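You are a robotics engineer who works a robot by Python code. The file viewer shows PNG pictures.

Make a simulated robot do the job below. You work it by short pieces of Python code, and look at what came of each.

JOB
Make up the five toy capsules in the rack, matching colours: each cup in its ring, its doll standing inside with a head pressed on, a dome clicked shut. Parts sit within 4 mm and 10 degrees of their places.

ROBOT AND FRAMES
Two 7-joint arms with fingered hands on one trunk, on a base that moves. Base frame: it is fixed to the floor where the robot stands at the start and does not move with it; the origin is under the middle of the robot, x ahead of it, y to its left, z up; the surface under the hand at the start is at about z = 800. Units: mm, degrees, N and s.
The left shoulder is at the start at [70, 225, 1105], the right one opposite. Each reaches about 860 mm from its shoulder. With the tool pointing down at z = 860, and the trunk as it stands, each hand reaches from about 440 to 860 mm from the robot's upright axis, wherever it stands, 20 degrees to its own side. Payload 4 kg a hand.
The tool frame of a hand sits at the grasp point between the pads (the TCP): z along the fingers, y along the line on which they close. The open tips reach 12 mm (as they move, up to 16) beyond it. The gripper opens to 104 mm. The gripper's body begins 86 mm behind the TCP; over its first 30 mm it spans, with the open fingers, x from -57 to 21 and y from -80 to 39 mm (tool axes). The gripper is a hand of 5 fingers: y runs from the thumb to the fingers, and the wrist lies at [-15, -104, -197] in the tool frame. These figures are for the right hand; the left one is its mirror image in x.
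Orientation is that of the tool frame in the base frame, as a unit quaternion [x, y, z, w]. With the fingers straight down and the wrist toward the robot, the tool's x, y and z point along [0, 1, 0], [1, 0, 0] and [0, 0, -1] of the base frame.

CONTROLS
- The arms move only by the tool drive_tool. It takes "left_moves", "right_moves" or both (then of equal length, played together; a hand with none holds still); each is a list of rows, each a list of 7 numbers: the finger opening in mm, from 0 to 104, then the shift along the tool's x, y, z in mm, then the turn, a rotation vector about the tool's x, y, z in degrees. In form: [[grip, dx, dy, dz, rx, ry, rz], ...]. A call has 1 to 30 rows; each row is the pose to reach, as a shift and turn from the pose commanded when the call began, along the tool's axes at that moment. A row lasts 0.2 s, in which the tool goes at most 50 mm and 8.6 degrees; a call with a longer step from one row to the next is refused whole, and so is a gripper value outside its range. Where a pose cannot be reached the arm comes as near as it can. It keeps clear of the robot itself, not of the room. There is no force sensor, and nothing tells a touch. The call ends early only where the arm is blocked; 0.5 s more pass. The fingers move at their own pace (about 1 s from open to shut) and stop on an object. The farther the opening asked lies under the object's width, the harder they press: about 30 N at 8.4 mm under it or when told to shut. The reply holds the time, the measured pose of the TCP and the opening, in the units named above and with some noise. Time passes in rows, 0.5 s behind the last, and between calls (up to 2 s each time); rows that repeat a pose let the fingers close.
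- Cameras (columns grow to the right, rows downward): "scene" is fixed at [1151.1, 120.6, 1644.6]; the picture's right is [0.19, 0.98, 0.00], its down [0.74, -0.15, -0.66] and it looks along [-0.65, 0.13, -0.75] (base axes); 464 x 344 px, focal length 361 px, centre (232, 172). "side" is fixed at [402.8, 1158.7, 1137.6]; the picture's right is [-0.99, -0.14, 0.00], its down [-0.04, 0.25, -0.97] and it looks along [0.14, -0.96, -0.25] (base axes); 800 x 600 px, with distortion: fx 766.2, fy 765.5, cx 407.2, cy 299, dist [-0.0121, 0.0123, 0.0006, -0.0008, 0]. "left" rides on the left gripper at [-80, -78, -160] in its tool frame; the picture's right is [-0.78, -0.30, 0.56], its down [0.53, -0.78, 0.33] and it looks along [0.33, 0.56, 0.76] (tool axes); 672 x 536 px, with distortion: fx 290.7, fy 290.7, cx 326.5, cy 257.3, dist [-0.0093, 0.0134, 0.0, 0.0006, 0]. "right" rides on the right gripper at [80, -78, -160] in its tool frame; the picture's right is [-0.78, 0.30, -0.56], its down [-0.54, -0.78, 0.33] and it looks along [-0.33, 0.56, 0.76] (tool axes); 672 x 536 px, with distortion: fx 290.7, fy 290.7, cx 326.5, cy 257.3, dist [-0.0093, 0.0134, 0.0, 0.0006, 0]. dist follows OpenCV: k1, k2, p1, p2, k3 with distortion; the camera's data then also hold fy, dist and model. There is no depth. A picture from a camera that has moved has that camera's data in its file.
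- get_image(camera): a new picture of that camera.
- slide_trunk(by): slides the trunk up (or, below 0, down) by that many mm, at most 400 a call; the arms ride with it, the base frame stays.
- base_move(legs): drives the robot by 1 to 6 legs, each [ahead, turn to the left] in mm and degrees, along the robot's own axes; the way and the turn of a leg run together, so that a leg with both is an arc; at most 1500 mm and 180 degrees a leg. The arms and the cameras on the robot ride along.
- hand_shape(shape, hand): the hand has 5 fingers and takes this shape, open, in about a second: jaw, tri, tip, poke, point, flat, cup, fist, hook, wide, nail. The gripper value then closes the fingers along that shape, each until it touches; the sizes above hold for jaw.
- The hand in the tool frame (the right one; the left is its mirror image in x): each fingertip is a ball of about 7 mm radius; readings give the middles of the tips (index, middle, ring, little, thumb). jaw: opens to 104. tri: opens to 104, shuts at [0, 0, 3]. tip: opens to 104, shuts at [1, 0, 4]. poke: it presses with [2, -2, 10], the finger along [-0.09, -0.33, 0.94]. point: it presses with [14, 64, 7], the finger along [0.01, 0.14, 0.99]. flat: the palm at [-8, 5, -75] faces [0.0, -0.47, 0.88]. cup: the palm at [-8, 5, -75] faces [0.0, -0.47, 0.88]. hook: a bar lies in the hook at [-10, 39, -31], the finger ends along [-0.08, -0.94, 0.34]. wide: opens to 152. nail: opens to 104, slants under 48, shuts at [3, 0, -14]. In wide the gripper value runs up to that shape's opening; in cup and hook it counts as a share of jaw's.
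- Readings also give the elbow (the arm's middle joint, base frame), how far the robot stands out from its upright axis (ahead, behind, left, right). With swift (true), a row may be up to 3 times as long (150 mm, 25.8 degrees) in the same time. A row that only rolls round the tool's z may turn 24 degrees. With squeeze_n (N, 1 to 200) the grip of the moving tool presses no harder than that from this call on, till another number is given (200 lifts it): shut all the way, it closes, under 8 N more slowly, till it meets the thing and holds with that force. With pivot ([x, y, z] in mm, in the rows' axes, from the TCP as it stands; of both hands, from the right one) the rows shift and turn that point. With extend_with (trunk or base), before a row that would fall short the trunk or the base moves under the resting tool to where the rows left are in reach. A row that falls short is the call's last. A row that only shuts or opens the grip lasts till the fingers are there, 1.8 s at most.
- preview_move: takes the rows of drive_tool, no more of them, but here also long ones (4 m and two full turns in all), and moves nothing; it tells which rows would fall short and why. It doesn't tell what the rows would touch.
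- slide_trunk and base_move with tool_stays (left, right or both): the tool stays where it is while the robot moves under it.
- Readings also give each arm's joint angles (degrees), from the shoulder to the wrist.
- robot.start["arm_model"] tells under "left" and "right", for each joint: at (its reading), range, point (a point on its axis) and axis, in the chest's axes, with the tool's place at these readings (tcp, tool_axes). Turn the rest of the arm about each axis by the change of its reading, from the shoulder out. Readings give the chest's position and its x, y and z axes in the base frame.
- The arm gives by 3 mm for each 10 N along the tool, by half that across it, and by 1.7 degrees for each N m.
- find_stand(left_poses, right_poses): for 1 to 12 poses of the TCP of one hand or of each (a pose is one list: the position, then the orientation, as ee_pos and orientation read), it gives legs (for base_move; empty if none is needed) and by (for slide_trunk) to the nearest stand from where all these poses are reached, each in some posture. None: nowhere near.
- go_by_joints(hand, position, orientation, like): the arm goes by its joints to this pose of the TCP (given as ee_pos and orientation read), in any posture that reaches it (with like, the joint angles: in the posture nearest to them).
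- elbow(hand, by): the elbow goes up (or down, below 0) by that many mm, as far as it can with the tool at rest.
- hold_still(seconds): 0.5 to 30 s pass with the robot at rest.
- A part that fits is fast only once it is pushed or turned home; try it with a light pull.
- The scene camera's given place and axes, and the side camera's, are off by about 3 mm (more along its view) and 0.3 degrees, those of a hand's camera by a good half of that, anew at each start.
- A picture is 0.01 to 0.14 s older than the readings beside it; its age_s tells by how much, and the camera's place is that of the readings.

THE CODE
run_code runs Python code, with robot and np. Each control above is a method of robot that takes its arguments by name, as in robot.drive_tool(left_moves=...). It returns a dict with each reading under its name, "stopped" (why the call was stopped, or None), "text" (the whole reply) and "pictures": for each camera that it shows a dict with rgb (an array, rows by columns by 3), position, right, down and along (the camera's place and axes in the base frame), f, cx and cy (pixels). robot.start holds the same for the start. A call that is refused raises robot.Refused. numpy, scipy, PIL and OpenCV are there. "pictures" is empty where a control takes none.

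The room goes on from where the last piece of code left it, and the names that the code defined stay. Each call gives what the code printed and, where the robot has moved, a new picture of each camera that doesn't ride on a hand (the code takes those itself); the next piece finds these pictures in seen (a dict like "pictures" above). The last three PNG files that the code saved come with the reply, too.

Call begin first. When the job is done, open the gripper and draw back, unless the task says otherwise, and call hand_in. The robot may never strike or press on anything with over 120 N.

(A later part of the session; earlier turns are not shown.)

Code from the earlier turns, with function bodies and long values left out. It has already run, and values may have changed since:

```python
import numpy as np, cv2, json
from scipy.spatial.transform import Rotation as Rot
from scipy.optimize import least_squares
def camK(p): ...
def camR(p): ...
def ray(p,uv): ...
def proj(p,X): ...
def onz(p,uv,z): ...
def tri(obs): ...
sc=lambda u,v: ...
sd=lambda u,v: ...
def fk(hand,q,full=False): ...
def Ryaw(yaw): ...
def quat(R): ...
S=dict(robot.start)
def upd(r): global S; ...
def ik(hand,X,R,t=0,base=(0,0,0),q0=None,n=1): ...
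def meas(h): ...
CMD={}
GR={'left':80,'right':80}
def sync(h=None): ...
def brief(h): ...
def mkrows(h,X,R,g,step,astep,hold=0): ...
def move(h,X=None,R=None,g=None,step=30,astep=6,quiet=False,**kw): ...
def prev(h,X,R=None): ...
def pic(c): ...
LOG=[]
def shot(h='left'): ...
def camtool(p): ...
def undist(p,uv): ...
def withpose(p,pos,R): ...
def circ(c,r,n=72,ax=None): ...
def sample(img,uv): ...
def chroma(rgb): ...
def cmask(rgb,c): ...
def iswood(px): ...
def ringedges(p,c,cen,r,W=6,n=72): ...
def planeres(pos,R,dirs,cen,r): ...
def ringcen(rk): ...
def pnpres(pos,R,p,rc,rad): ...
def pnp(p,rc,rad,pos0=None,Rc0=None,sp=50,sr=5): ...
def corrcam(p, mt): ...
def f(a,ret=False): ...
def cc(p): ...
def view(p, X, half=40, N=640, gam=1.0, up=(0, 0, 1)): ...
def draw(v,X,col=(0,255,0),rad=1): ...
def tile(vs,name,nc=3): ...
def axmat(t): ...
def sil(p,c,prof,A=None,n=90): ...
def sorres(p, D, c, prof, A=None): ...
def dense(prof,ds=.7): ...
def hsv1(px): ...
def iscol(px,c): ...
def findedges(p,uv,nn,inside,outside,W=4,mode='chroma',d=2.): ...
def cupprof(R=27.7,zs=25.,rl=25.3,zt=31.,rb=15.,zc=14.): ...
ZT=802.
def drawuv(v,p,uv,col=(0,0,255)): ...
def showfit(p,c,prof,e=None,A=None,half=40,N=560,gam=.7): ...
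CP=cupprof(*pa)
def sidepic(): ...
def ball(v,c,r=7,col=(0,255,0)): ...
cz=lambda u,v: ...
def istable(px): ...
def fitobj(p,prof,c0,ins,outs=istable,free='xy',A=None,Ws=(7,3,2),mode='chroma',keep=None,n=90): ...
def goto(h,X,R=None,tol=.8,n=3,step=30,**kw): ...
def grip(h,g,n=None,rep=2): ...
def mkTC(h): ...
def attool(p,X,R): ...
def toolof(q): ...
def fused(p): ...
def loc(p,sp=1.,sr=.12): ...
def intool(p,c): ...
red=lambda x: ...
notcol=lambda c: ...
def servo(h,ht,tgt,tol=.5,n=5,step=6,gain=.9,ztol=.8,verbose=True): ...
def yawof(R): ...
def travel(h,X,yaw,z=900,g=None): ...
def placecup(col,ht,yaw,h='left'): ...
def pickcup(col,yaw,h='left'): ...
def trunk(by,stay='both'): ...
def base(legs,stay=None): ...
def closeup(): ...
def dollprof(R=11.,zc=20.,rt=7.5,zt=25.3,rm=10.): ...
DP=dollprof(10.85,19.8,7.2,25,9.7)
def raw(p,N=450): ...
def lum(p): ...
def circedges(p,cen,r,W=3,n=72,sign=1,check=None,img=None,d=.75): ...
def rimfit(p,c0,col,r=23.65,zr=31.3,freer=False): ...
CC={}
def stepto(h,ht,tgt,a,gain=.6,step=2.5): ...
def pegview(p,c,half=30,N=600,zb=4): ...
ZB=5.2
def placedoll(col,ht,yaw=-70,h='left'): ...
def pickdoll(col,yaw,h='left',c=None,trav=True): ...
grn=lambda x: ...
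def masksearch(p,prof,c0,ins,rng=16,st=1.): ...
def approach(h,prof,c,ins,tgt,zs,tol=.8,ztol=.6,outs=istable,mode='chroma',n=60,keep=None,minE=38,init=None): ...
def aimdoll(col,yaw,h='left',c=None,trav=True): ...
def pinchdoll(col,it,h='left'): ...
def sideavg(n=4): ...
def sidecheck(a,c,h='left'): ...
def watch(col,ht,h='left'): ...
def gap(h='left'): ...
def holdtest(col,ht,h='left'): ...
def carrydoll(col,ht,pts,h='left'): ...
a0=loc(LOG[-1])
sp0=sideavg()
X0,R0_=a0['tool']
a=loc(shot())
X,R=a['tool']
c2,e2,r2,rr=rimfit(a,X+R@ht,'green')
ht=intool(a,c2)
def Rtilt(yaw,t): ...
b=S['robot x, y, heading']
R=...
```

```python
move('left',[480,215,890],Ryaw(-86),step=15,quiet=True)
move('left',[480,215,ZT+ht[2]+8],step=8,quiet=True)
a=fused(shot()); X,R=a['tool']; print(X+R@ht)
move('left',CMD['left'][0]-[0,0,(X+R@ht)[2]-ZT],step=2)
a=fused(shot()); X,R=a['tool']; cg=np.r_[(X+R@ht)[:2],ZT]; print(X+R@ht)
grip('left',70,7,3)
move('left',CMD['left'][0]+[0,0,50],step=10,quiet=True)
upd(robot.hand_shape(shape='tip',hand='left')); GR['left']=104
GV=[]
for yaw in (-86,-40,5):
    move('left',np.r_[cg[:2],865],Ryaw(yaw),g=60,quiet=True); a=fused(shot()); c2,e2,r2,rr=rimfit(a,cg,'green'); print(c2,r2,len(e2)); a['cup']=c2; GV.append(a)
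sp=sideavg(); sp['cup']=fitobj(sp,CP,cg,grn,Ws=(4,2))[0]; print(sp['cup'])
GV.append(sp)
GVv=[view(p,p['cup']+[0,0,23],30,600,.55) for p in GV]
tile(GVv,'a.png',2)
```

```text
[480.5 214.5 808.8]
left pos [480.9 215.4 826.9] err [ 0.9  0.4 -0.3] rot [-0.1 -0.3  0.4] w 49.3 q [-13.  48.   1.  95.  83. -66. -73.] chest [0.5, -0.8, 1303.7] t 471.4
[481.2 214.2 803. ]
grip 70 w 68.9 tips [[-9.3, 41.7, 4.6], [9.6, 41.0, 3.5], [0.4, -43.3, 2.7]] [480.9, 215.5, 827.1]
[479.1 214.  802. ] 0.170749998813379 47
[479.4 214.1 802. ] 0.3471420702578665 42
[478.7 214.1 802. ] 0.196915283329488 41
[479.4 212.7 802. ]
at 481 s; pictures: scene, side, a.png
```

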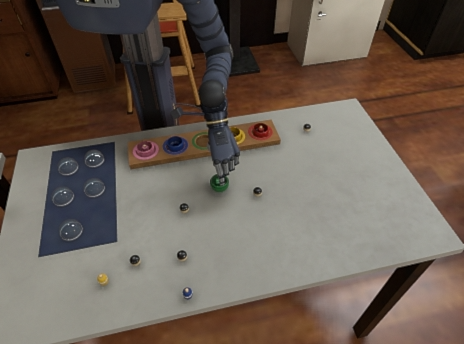

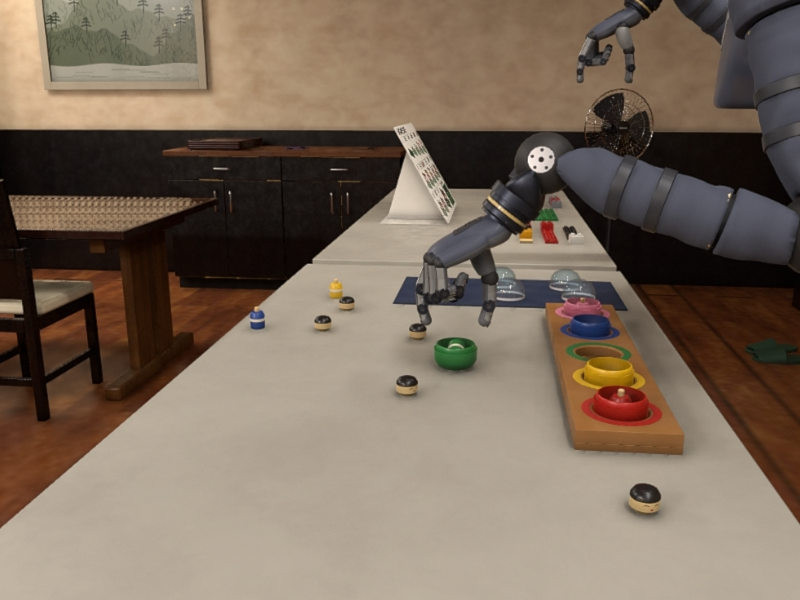

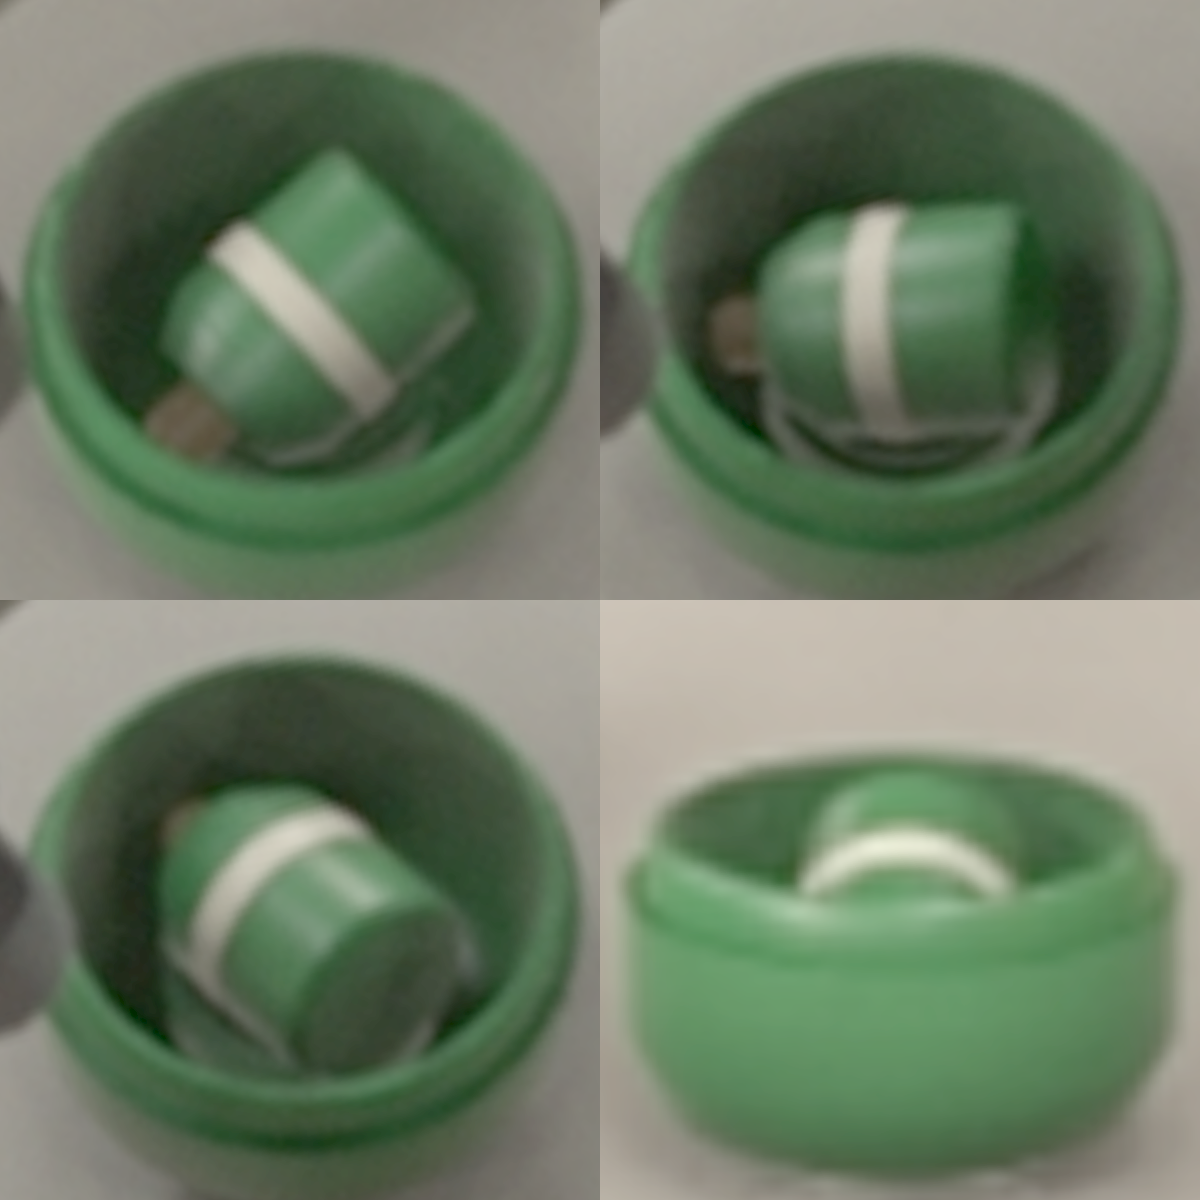

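```python
pts=[[(335,150),(290,185),(245,222),(190,285),(165,335),(475,315),(430,360),(375,415),(280,462),(410,235)],
[(410,203),(350,207),(230,215),(165,275),(410,412),(330,425),(220,432)],
[(270,185),(330,200),(430,295),(467,355),(320,475),(240,420),(165,300),(190,215)],
[(305,172),(220,225),(405,225)]]
def Aof(az,dip):
    z=np.array([np.cos(np.radians(az))*np.cos(np.radians(dip)),np.sin(np.radians(az))*np.cos(np.radians(dip)),-np.sin(np.radians(dip))])
    x=np.cross([0,0,1.],z); x/=np.linalg.norm(x); return np.c_[x,np.cross(z,x),z]
def silres(v,uv,c,prof,A):
    q,nn,_=sil(v,c,prof,A,300); uv=np.array(uv,float); k=np.argmin(((uv[:,None]-q[None])**2).sum(2),1); return ((uv-q[k])*nn[k]).sum(1)
s=least_squares(lambda a:np.concatenate([silres(v,uv,p['cup']+a[:3],DP,Aof(a[3],a[4])) for v,uv,p in zip(GVv,pts,GV)]),[0,-12,24,95,10.],diff_step=1e-3,x_scale=[1,1,1,3,3],loss='soft_l1',f_scale=4)
print(s.x,s.fun.round(0)); LD=s.x.copy(); A=Aof(*LD[3:])
for z in (0,5,10,15): print(z,LD[:3]+A[:,2]*z)
vs=[]
for v,p in zip(GVv,GV):
    v=dict(v,rgb=v['rgb'].copy()); q,_,_=sil(v,p['cup']+LD[:3],DP,A,120); cv2.polylines(v['rgb'],[np.round(q*16).astype(np.int32)],True,(255,0,0),1,cv2.LINE_AA,4); v['rgb']=cv2.resize(v['rgb'],(400,400),interpolation=cv2.INTER_AREA); vs.append(v)
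tile(vs,'a.png',4)
```

```text
[ -0.4 -12.3  23.3  91.6  14.9] [ 10.   1.   4.  -6.   2.  10.   8.  11.   8.  -3.   3.   2.   2.  -0. -12.  -2.   7.   1.   6.  -3.  16.   1.   4.  -5.   6.   0.  -5.  -3.]
0 [ -0.4 -12.3  23.3]
5 [-0.5 -7.4 22. ]
10 [-0.7 -2.6 20.7]
15 [-0.8  2.2 19.4]
at 481 s; pictures: a.png
```

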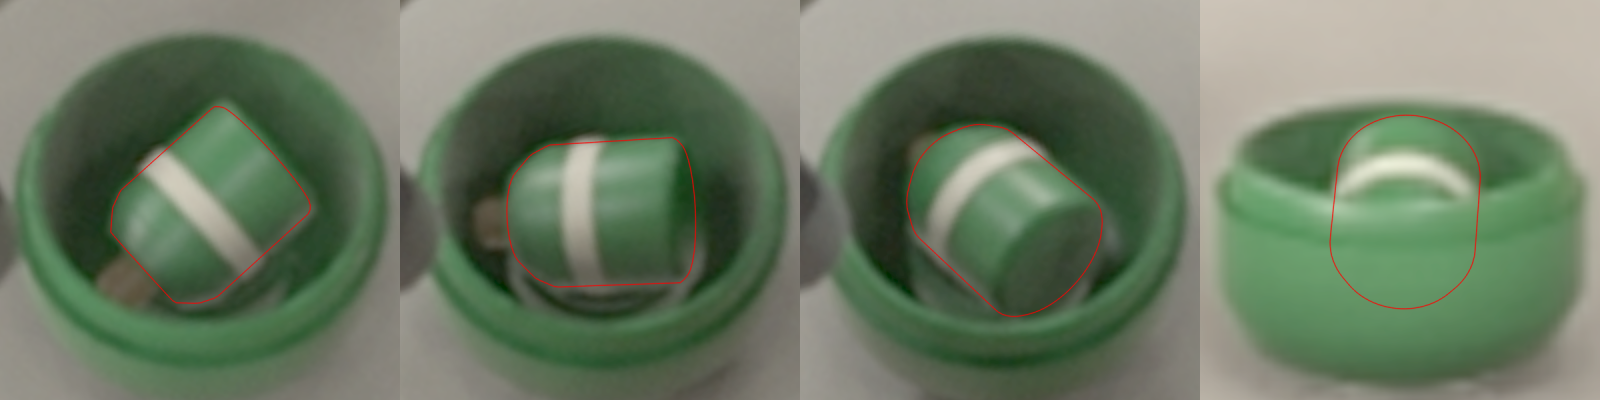

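```python
cg=np.array([479.1,214.,ZT])
move('left',np.r_[cg[:2],856],Ryaw(1.6),g=40,quiet=True)
a=fused(shot()); c2,e2,r2,rr=rimfit(a,cg,'green'); print(c2,len(e2),r2)
grip('left',22,7,3); grip('left',16,7,4)
gp=LD[:3]+A[:,2]*8   # grasp point on the axis, relative to the cup
def cupstep(dz,gain=.8):
    a=fused(shot()); c2,e2,r2,rr=rimfit(a,cg,'green'); X,R=a['tool']
    want=np.r_[c2[:2]+gp[:2],ZT+32.7+dz]-R@[-2.4,-.6,0]; d=want-X; print('cup',c2,len(e2),round(r2,2),'to go',d)
    return a,c2,d
for dz in (10,10,3,3,0):
    a,c2,d=cupstep(dz); move('left',CMD['left'][0]+d*[.8,.8,1],step=4,quiet=True)
a,c2,d=cupstep(0); print(S['left_fingertips'])
tile([view(a,cg+[0,0,28],35,700,.55),view(sideavg(),cg+[0,0,28],35,700,.55)],'a.png',2)
```

```text
[479.3 214.5 802. ] 35 0.16240304174894138
grip 22 w 19.1 tips [[-0.7, 17.4, 4.3], [9.6, -3.8, -48.2], [0.0, -18.6, 2.9]] [478.7, 214.9, 857.7]
grip 16 w 16.2 tips [[-1.4, 13.8, 4.2], [9.6, -3.8, -48.2], [0.7, -14.8, 3.1]] [478.7, 214.9, 857.7]
cup [479.3 214.5 802. ] 37 0.2 to go [  0.9  -2.6 -11.9]
cup [479.8 214.3 802. ] 28 0.22 to go [-0.5 -0.8  1. ]
cup [479.5 213.1 802. ] 30 0.22 to go [-0.5 -0.7 -7. ]
cup [479.5 212.  802. ] 27 0.41 to go [ 0.3 -0.9 -0.6]
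cup [480.2 211.6 802. ] 12 0.42 to go [ 0.9 -0.2 -2.2]
cup [477.2 212.8 802. ] 10 0.51 to go [-2.1  2.   0.1]
[[-1.1, 14.9, 4.0], [8.5, -5.1, -47.2], [25.1, -6.9, -56.2], [36.1, -7.5, -61.6], [0.1, -15.4, 3.2]]
at 488 s; pictures: scene, side, a.png
```

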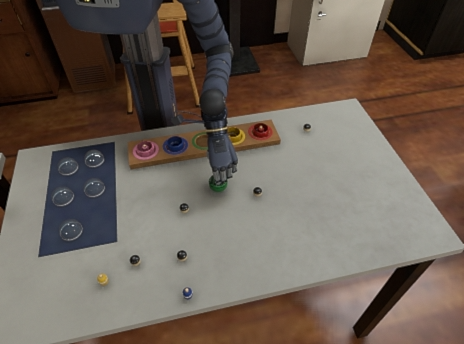

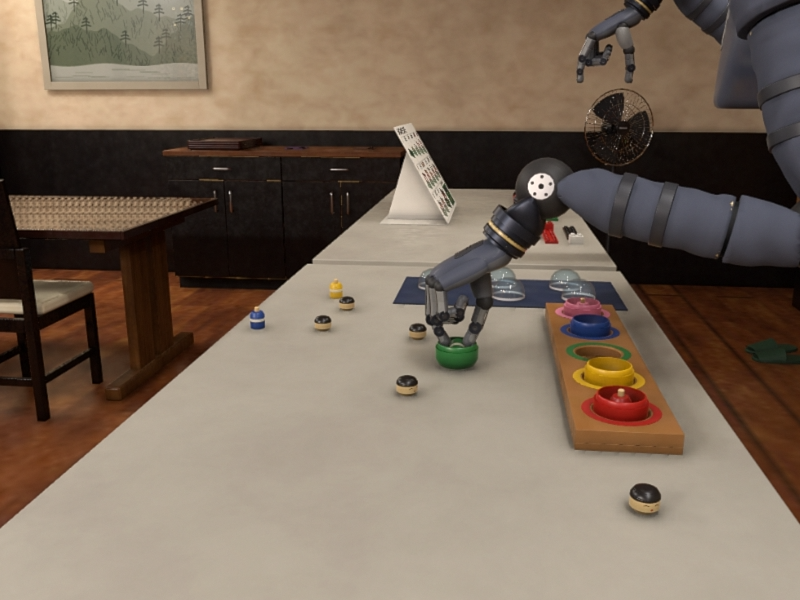

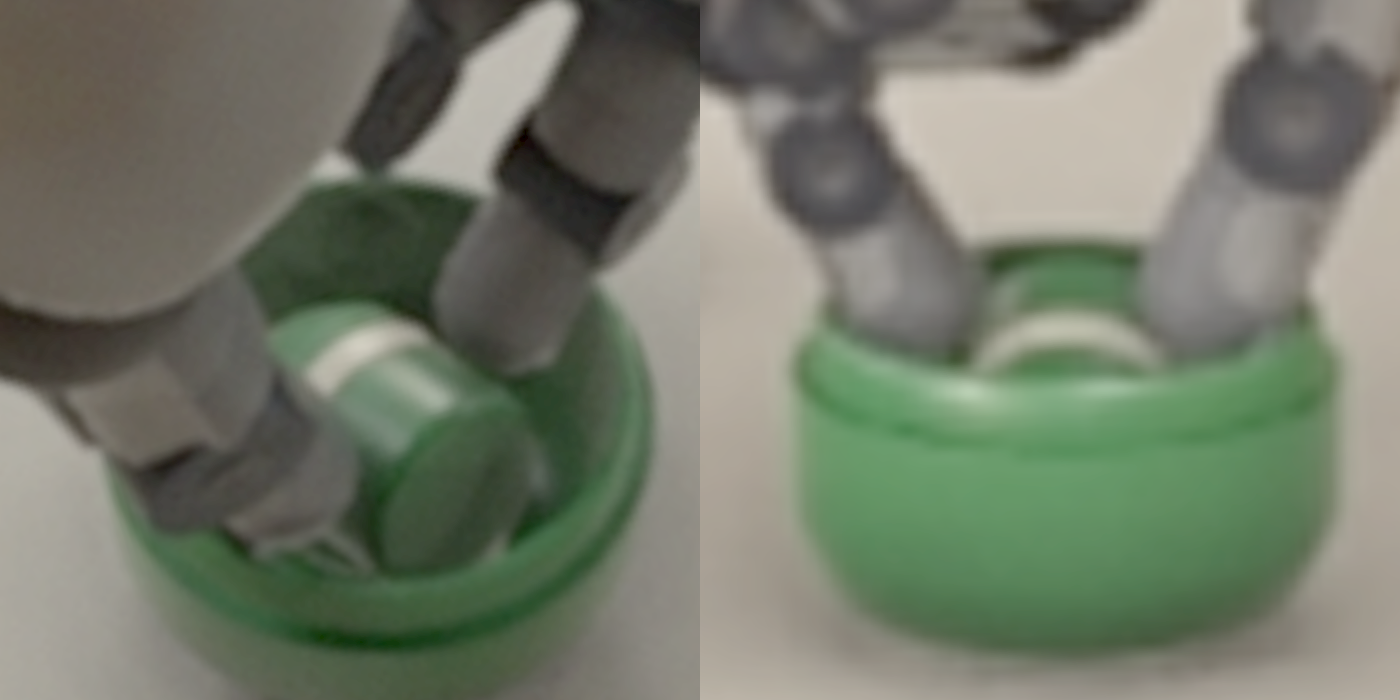

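```python
vs=[]
def look2():
    a=fused(shot()); print(S['left_ee_pos'],CMD['left'][0],S['left_width'],[S['left_fingertips'][i] for i in(0,4)])
    vs.append(view(a,a['tool'][0]-[0,0,6],35,450,.55)); vs.append(view(sideavg(2),cg+[0,0,28],35,450,.55)); return a
move('left',CMD['left'][0]-[0,0,1.5],step=1,quiet=True); look2()
grip('left',0,5,4); look2()
move('left',CMD['left'][0]+[0,0,5.5],step=2,quiet=True); look2()
upd(robot.hold_still(seconds=2)); look2()
tile(vs[0::2]+vs[1::2],'a.png',4)
```

```text
[480.4, 210.4, 834.3] [480.  209.8 833.7] 12.5 [[0.3, 14.8, 3.8], [0.1, -15.4, 3.2]]
grip 0 w 10.1 tips [[-0.2, 10.3, 4.2], [7.7, -4.7, -53.5], [0.1, -15.4, 3.2]] [480.0, 210.9, 834.0]
[480.0, 210.9, 834.0] [480.  209.8 833.7] 10.1 [[-0.2, 10.3, 4.2], [0.1, -15.4, 3.2]]
[478.5, 210.1, 839.5] [480.  209.8 839.2] 9.2 [[-1.0, 4.2, 2.6], [-0.1, -8.9, 1.6]]
[478.6, 210.1, 839.4] [480.  209.8 839.2] 9.6 [[-1.0, 4.2, 2.6], [-0.1, -8.3, 1.0]]
at 493 s; pictures: scene, side, a.png
```

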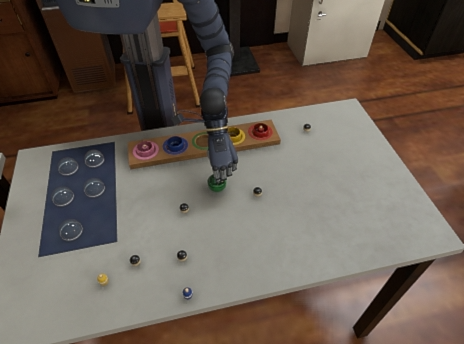

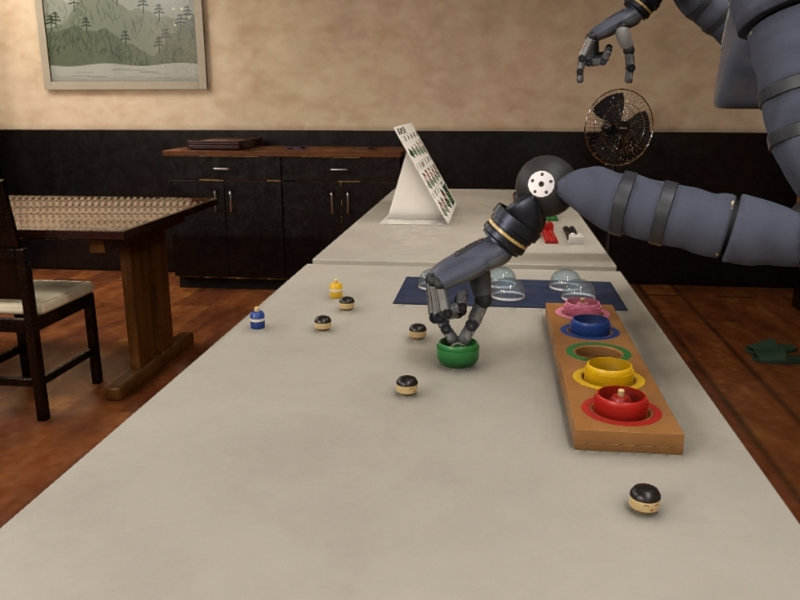

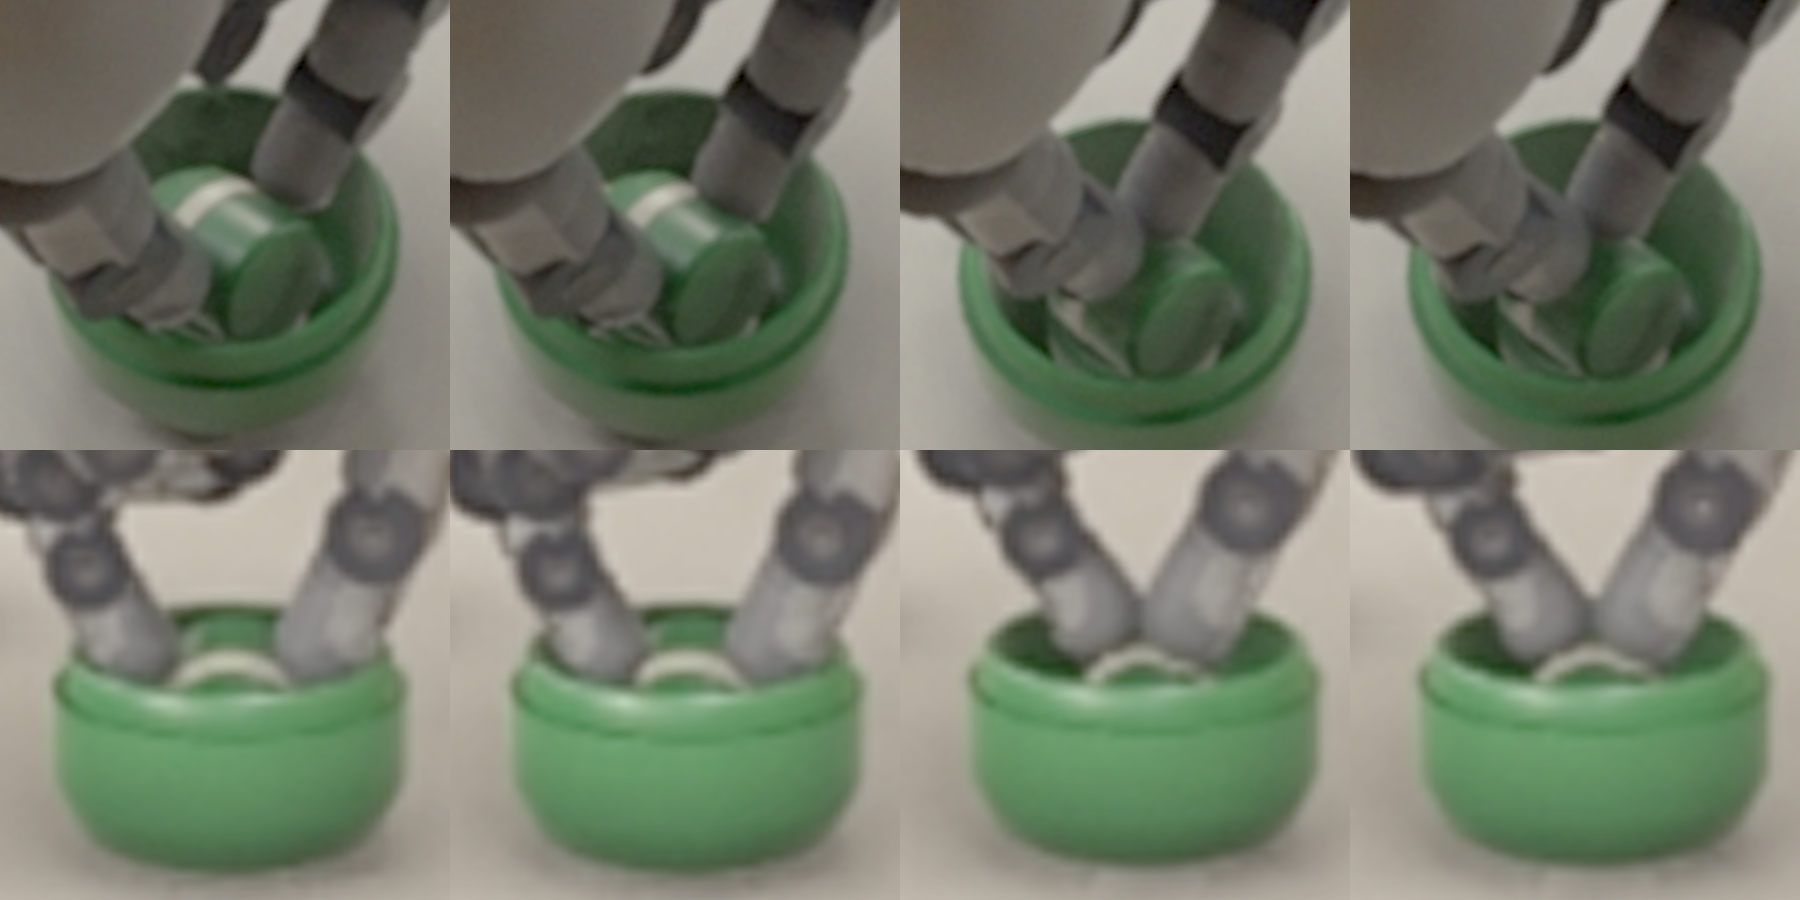

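```python
move('left',CMD['left'][0]+[0,0,50],step=8,quiet=True)
upd(robot.hand_shape(shape='tri',hand='left')); GR['left']=104
grip('left',76,10,3)
move('left',[477,212,875],quiet=True)
a=fused(shot()); cg,e,res=fitobj(a,CP,[477,212,ZT],grn,Ws=(6,3,2)); print(cg,res,len(e))
tile([showfit(a,cg,CP,e,half=40,N=600,gam=.55)],'a.png',1)
b=S['robot x, y, heading']; q0=S['left_joint angles']
for X,yaw,t in [([477,212,822],0,42),([477,212,822],-10,42),([560,215,870],20,15),([600,215,860],50,-20),([600,215,835],70,-55),([600,215,845],70,-70),([600,215,835],45,-55),([600,215,845],45,-70)]:
    q,e_,m,el=ik('left',X,Rtilt(yaw,t),200,b,q0=q0); q0=q; print(yaw,t,q.round(0),round(e_,1),round(m),el.round(0))
prev('left',[477,212,822],Rtilt(0,42))
prev('left',[600,215,835],Rtilt(65,-55))
```

```text
grip 76 w 75.8 tips [[-9.3, 45.6, 3.6], [9.5, 45.8, 3.9], [-0.2, -45.9, 2.8]] [479.8, 209.9, 890.9]
[477.6 207.4 802. ] 0.1200277723015433 66
0 42 [-13.  11. -10. 107. -44. -79.  22.] 0.0 34 [ 17. 283. 984.]
-10 42 [-17.  17. -12. 111. -40. -73.  20.] 0.0 33 [ -2. 316. 996.]
20 15 [  1.  13.   4. 107. -20. -87.  31.] 0.0 28 [ 98. 299. 984.]
50 -20 [ -3.  14.   9. 105. -12. -72.  73.] 0.0 37 [ 75. 308. 985.]
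70 -55 [-12.   4.  11.  97. -44. -39. 127.] 0.0 27 [ 19. 250. 979.]
70 -70 [ -4. -19.  39.  92. -34.  -3.  99.] 0.0 4 [ 64. 127. 989.]
45 -55 [-17.  15.  14.  95.   5. -20.  82.] 0.0 38 [ -3. 315. 996.]
45 -70 [-18.  16.  14.  88.  44.  -1.  53.] 0.0 39 [ -9. 318. 998.]
every row is in reach
left fingertips at the last pose, as now bent (base frame): [[522.0, 208.0, 813.0], [523.0, 222.0, 825.0], [470.0, 194.0, 880.0], [469.0, 197.0, 892.0], [431.0, 214.0, 820.0]]
every row is in reach
left fingertips at the last pose, as now bent (base frame): [[627.0, 253.0, 841.0], [618.0, 258.0, 826.0], [543.0, 234.0, 846.0], [532.0, 238.0, 841.0], [583.0, 173.0, 834.0]]
at 498 s; pictures: scene, side, a.png
```

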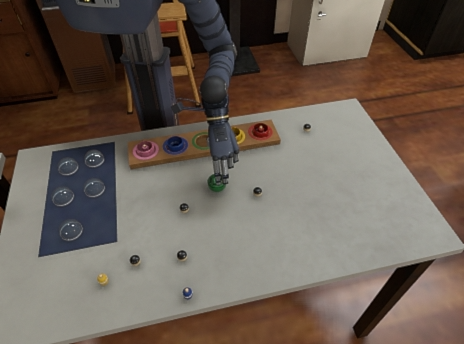

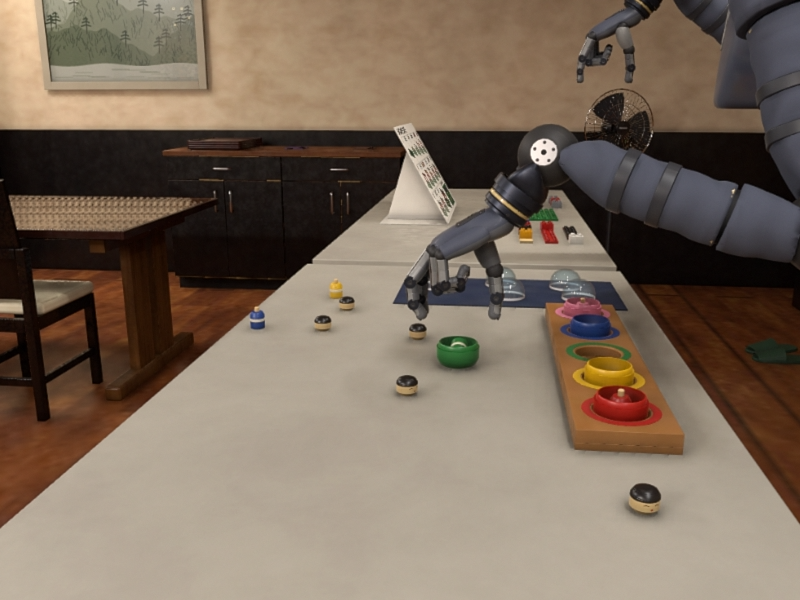

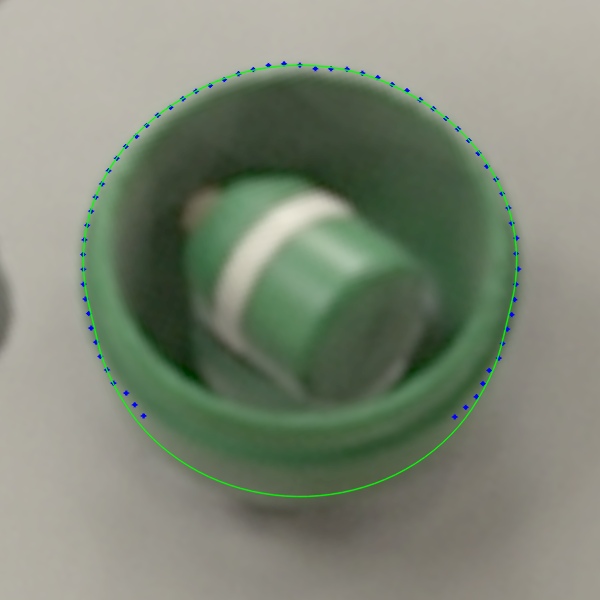

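```python
GC=np.array([-2.1,-.2,1.2])
R=Rtilt(0,42)
move('left',cg+[0,0,70]-R@GC,R,step=15,astep=5)
for dz in (45,19.5,19.5):
    a=fused(shot()); X,Rm=a['tool']; c,e,res=fitobj(a,CP,cg,grn,Ws=(4,2)); d=cg+[0,0,dz]-(X+Rm@GC); print(c,res,len(e),d)
    move('left',CMD['left'][0]+d*[.8,.8,1],step=6,quiet=True)
a=fused(shot()); X,Rm=a['tool']; print(X+Rm@GC-cg)
tile([showfit(a,cg,CP,half=55,N=600),showfit(sidepic(),cg,CP,half=55,N=600)],'a.png',2)
```

```text
left pos [477.8 207.7 872.8] err [ 0.  -0.4 -1.5] rot [0.4 0.1 0.4] w 75.8 q [-12.  12. -11. 116. -43. -88.  17.] chest [-0.3, -0.8, 1304.4] t 500.5
[476.3 203.8 802. ] 0.15510519868409567 54 [  0.4   0.5 -24.4]
[476.8 205.5 802. ] 0.13625346643181122 43 [ -1.   -0.5 -26.7]
[473.9 200.4 802. ] 0.12010747202101804 32 [ 1.8 -0.3  0.9]
[ 0.8 -1.4 20.1]
at 504 s; pictures: scene, side, a.png
```

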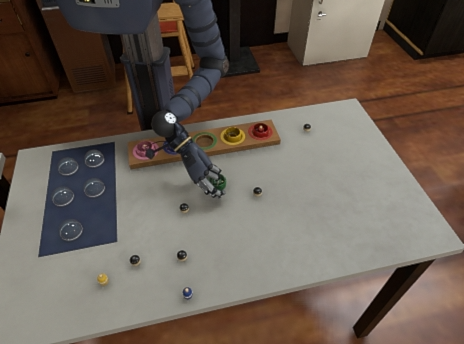

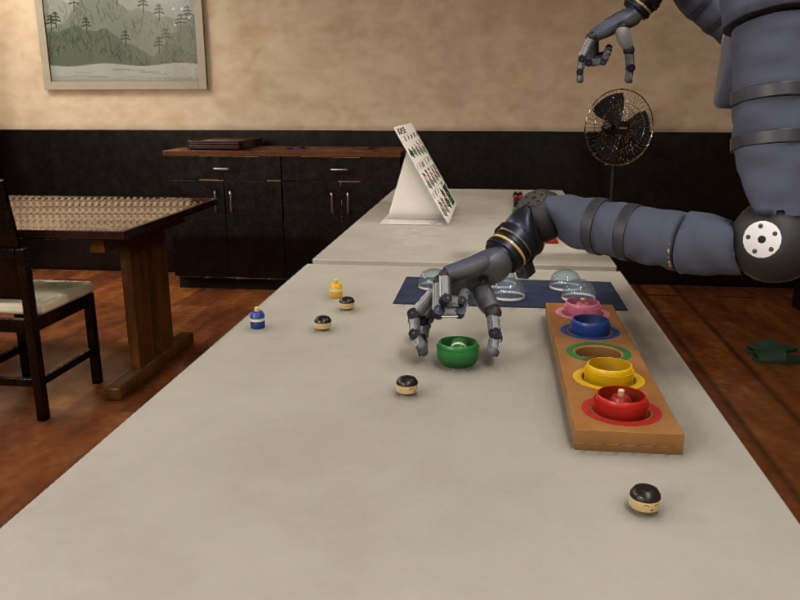

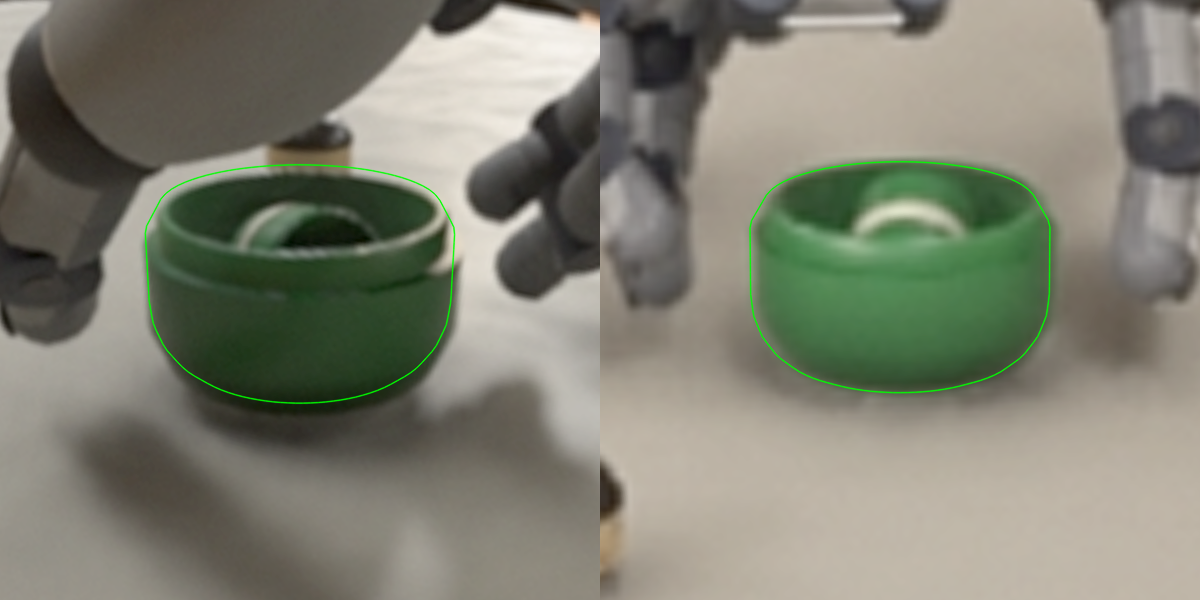

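```python
move('left',CMD['left'][0]+[-.5,.8,-2],step=2)
grip('left',62,10,3); grip('left',0,10,4)
a=fused(shot()); X,Rm=a['tool']; hc=Rm.T@(cg-[0,0,1.5]-X); hA=Rm.T.copy(); print(hc)
move('left',CMD['left'][0]+[0,0,25],step=5)
a=fused(shot()); X,Rm=a['tool']
tile([showfit(a,X+Rm@hc,CP,A=Rm@hA,half=55,N=600),showfit(sidepic(),X+Rm@hc,CP,A=Rm@hA,half=55,N=600)],'a.png',2)
```

```text
left pos [477.8 208.1 820.7] err [-0.4 -0.5 -1.3] rot [ 0.2 -0.   0.3] w 75.8 q [-12.  12. -13. 107. -44. -82.  24.] chest [-0.3, -0.6, 1304.5] t 504.5
grip 62 w 61.8 tips [[-9.3, 38.0, 4.6], [8.8, 37.8, 4.8], [0.2, -39.0, 2.8]] [478.0, 208.2, 820.9]
grip 0 w 48.8 tips [[-8.5, 32.5, 4.4], [9.2, 30.3, 3.7], [0.0, -33.4, 2.9]] [478.0, 208.1, 820.9]
[-15.1   0.5  15.2]
left pos [476.4 208.4 849.4] err [-1.8 -0.2  2.4] rot [ 0.2 -0.   0.3] w 48.8 q [-12.  12. -12. 112. -43. -84.  21.] chest [-0.4, -0.6, 1304.5] t 508.9
at 509 s; pictures: scene, side, a.png
```

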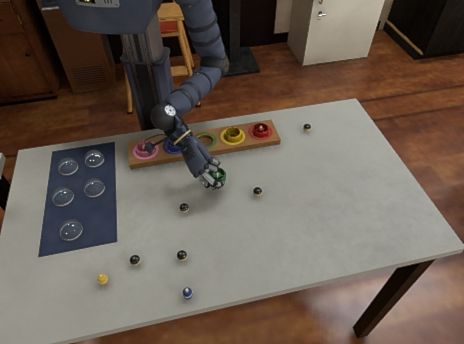

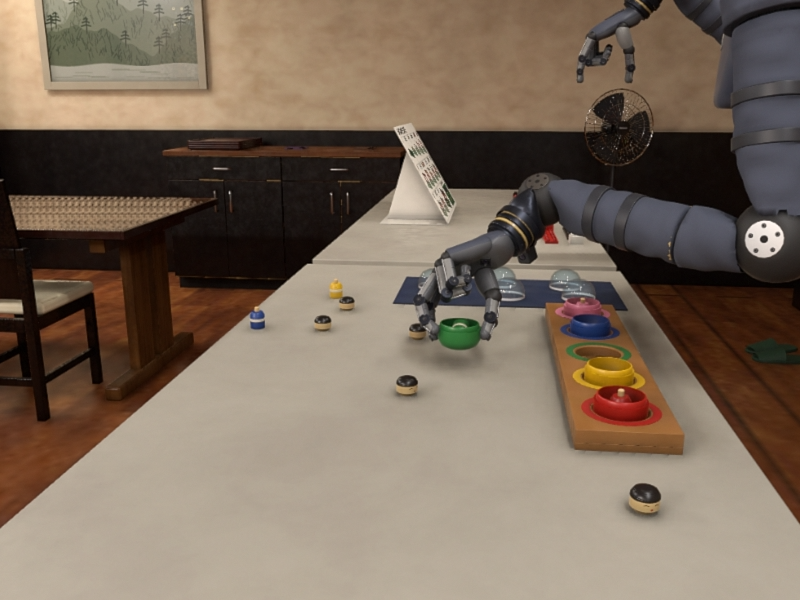

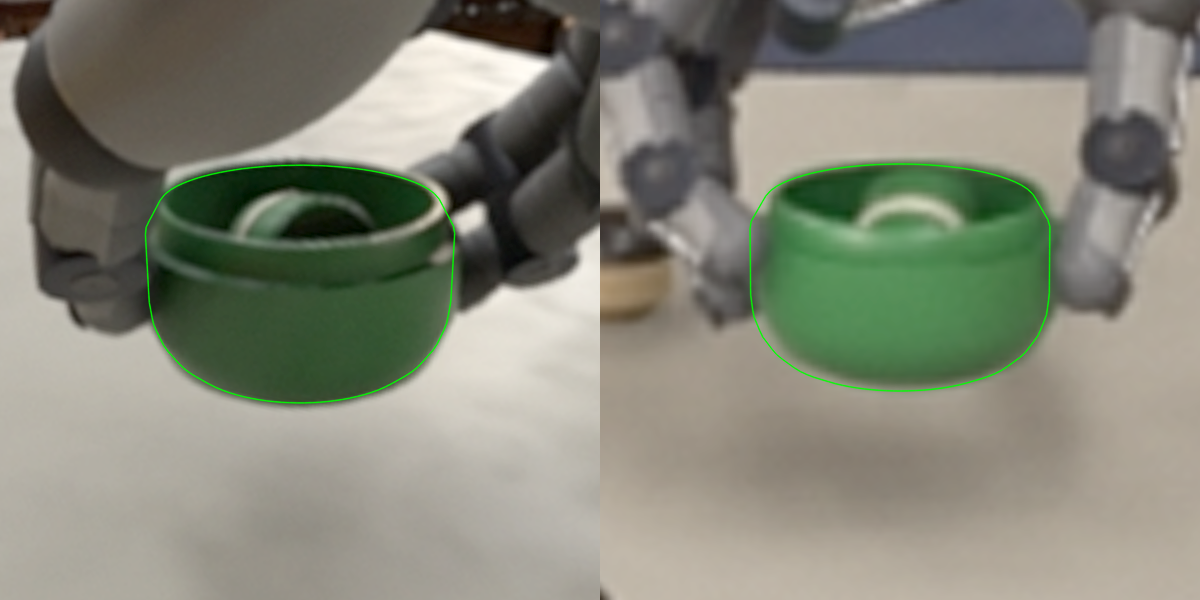

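```python
cuppts=np.vstack([circ([0,0,z],r,36) for r,z in CP])@hA.T+hc
knk=np.array([[28,40,-24],[44,35,-37],[42,10,-40],[50,40,-80],[50,-20,-120.]])
def lowz(R): return min((cuppts@R.T)[:,2].min(),(knk@R.T)[:,2].min()-8)
def pour(yaw,t,clear,xy=(630,215),step=10,astep=4):
    R=Rtilt(yaw,t); move('left',np.r_[xy,ZT+clear-lowz(R)],R,step=step,astep=astep)
    a=fused(shot()); X,Rm=a['tool']; print('  clearance',X[2]+lowz(Rm)-ZT,S['left_elbow'],gap())
    return [cv2.resize(a['rgb'][230:430,240:440],(450,450),interpolation=cv2.INTER_CUBIC),view(sideavg(2),X,55,450,.7)['rgb']]
vs=[]
vs+=pour(25,25,40,(600,215))
vs+=pour(55,0,25)
vs+=pour(58,-20,10)
vs+=pour(58,-32,8,astep=2)
tile(vs[0::2]+vs[1::2],'a.png',4)
```

```text
left pos [601.  216.1 868.6] err [1.  1.1 1.4] rot [ 0.1  0.  -0.1] w 48.8 q [ 13.  13.  -2.  92. -29. -92.  33.] chest [0.2, -0.7, 1304.0] t 511.9
  clearance 40.76372108341434 [252.0, 223.7, 994.6] 65.9
left pos [630.3 214.5 856.1] err [ 0.3 -0.5  0.8] rot [0.  0.1 0.2] w 48.8 q [ 15.  12.   4.  88. -24. -90.  66.] chest [-0.2, -0.5, 1304.5] t 514.4
  clearance 24.910375820428953 [260.4, 214.5, 997.6] 65.9
left pos [629.9 216.4 842.2] err [-0.1  1.4  1.4] rot [0.  0.3 0.3] w 48.7 q [  4.  13.   7.  96. -19. -73.  81.] chest [-0.0, -0.7, 1303.9] t 516.2
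  clearance 10.753992000851554 [208.9, 240.3, 983.1] 65.3
left pos [629.  217.9 839. ] err [-1.   2.9  0.9] rot [ 0.2 -0.2  0.1] w 48.2 q [ -3.  11.  10.  98. -18. -59.  88.] chest [-0.5, -0.5, 1303.9] t 517.8
  clearance 8.134065052649134 [169.8, 249.7, 979.7] 65.2
at 518 s; pictures: scene, side, a.png
```

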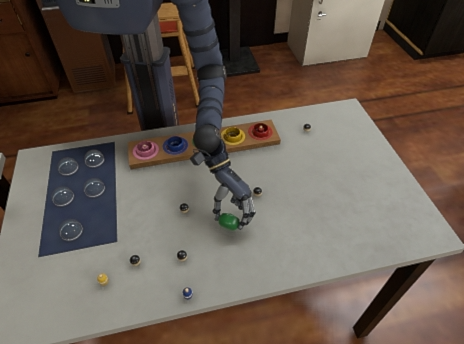

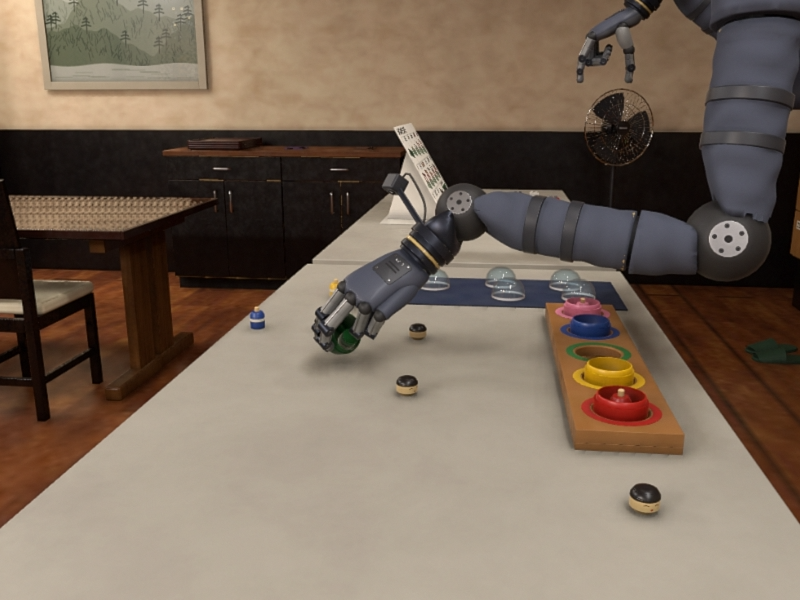

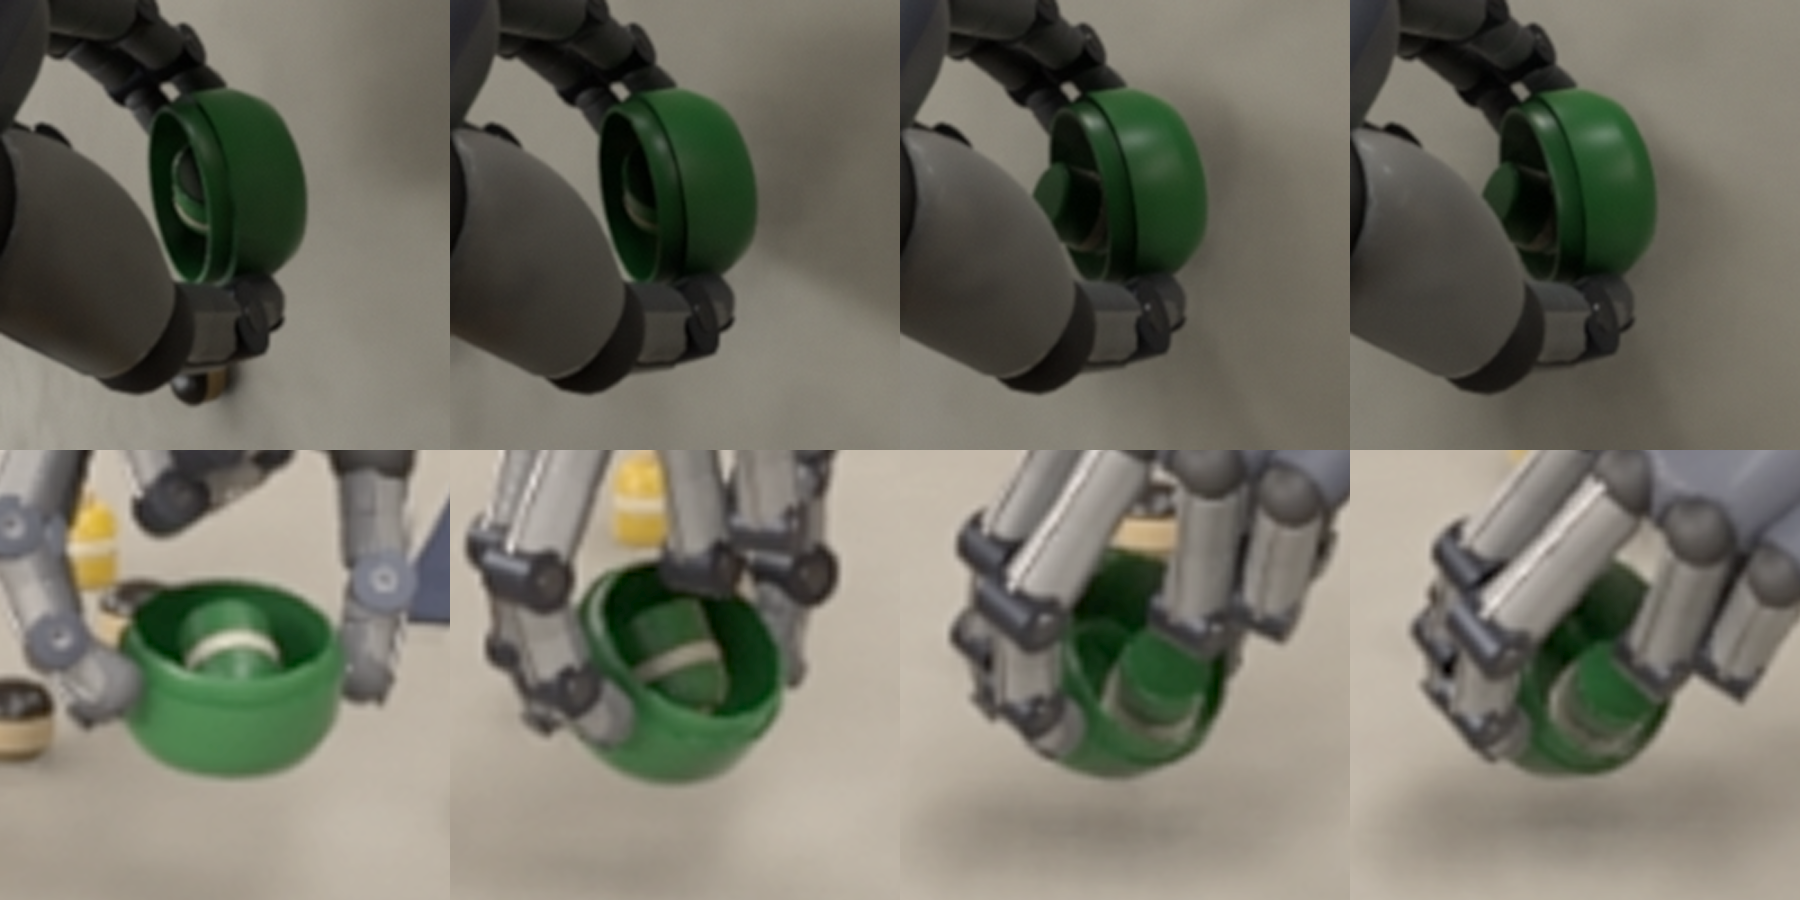

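```python
vs=[]
for t in (-40,-47,-54,-60):
    vs+=pour(58,t,4,step=2,astep=1.5)
tile(vs[0::2]+vs[1::2],'a.png',4)
```

```text
left pos [629.3 215.8 833.6] err [-0.7  0.8  0.3] rot [ 0.2 -0.1  0.2] w 48.2 q [ -6.  12.   9.  97. -19. -48.  97.] chest [-0.3, -0.5, 1304.1] t 519.5
  clearance 3.4093088737309927 [151.0, 264.0, 984.7] 65.2
left pos [629.4 215.9 833.5] err [-0.6  0.9  1. ] rot [ 0.1 -0.2  0.2] w 48.2 q [ -9.  13.   9.  96. -22. -40. 105.] chest [-0.3, -0.4, 1303.9] t 520.9
  clearance 4.02299657375238 [141.4, 268.5, 985.4] 65.2
left pos [629.1 215.8 833.8] err [-0.9  0.8  1.1] rot [0.2 0.  0.2] w 48.2 q [-11.  12.  10.  93. -27. -31. 113.] chest [-0.4, -0.8, 1304.6] t 522.3
  clearance 4.151923400889473 [129.1, 269.5, 986.9] 65.2
left pos [628.2 215.6 835. ] err [-1.8  0.6  1.4] rot [-0.1 -0.1  0.1] w 47.6 q [-12.  10.  12.  91. -34. -23. 122.] chest [-0.3, -0.5, 1304.6] t 523.6
  clearance 4.443291081295797 [122.3, 263.3, 985.1] 64.8
at 524 s; pictures: scene, side, a.png
```

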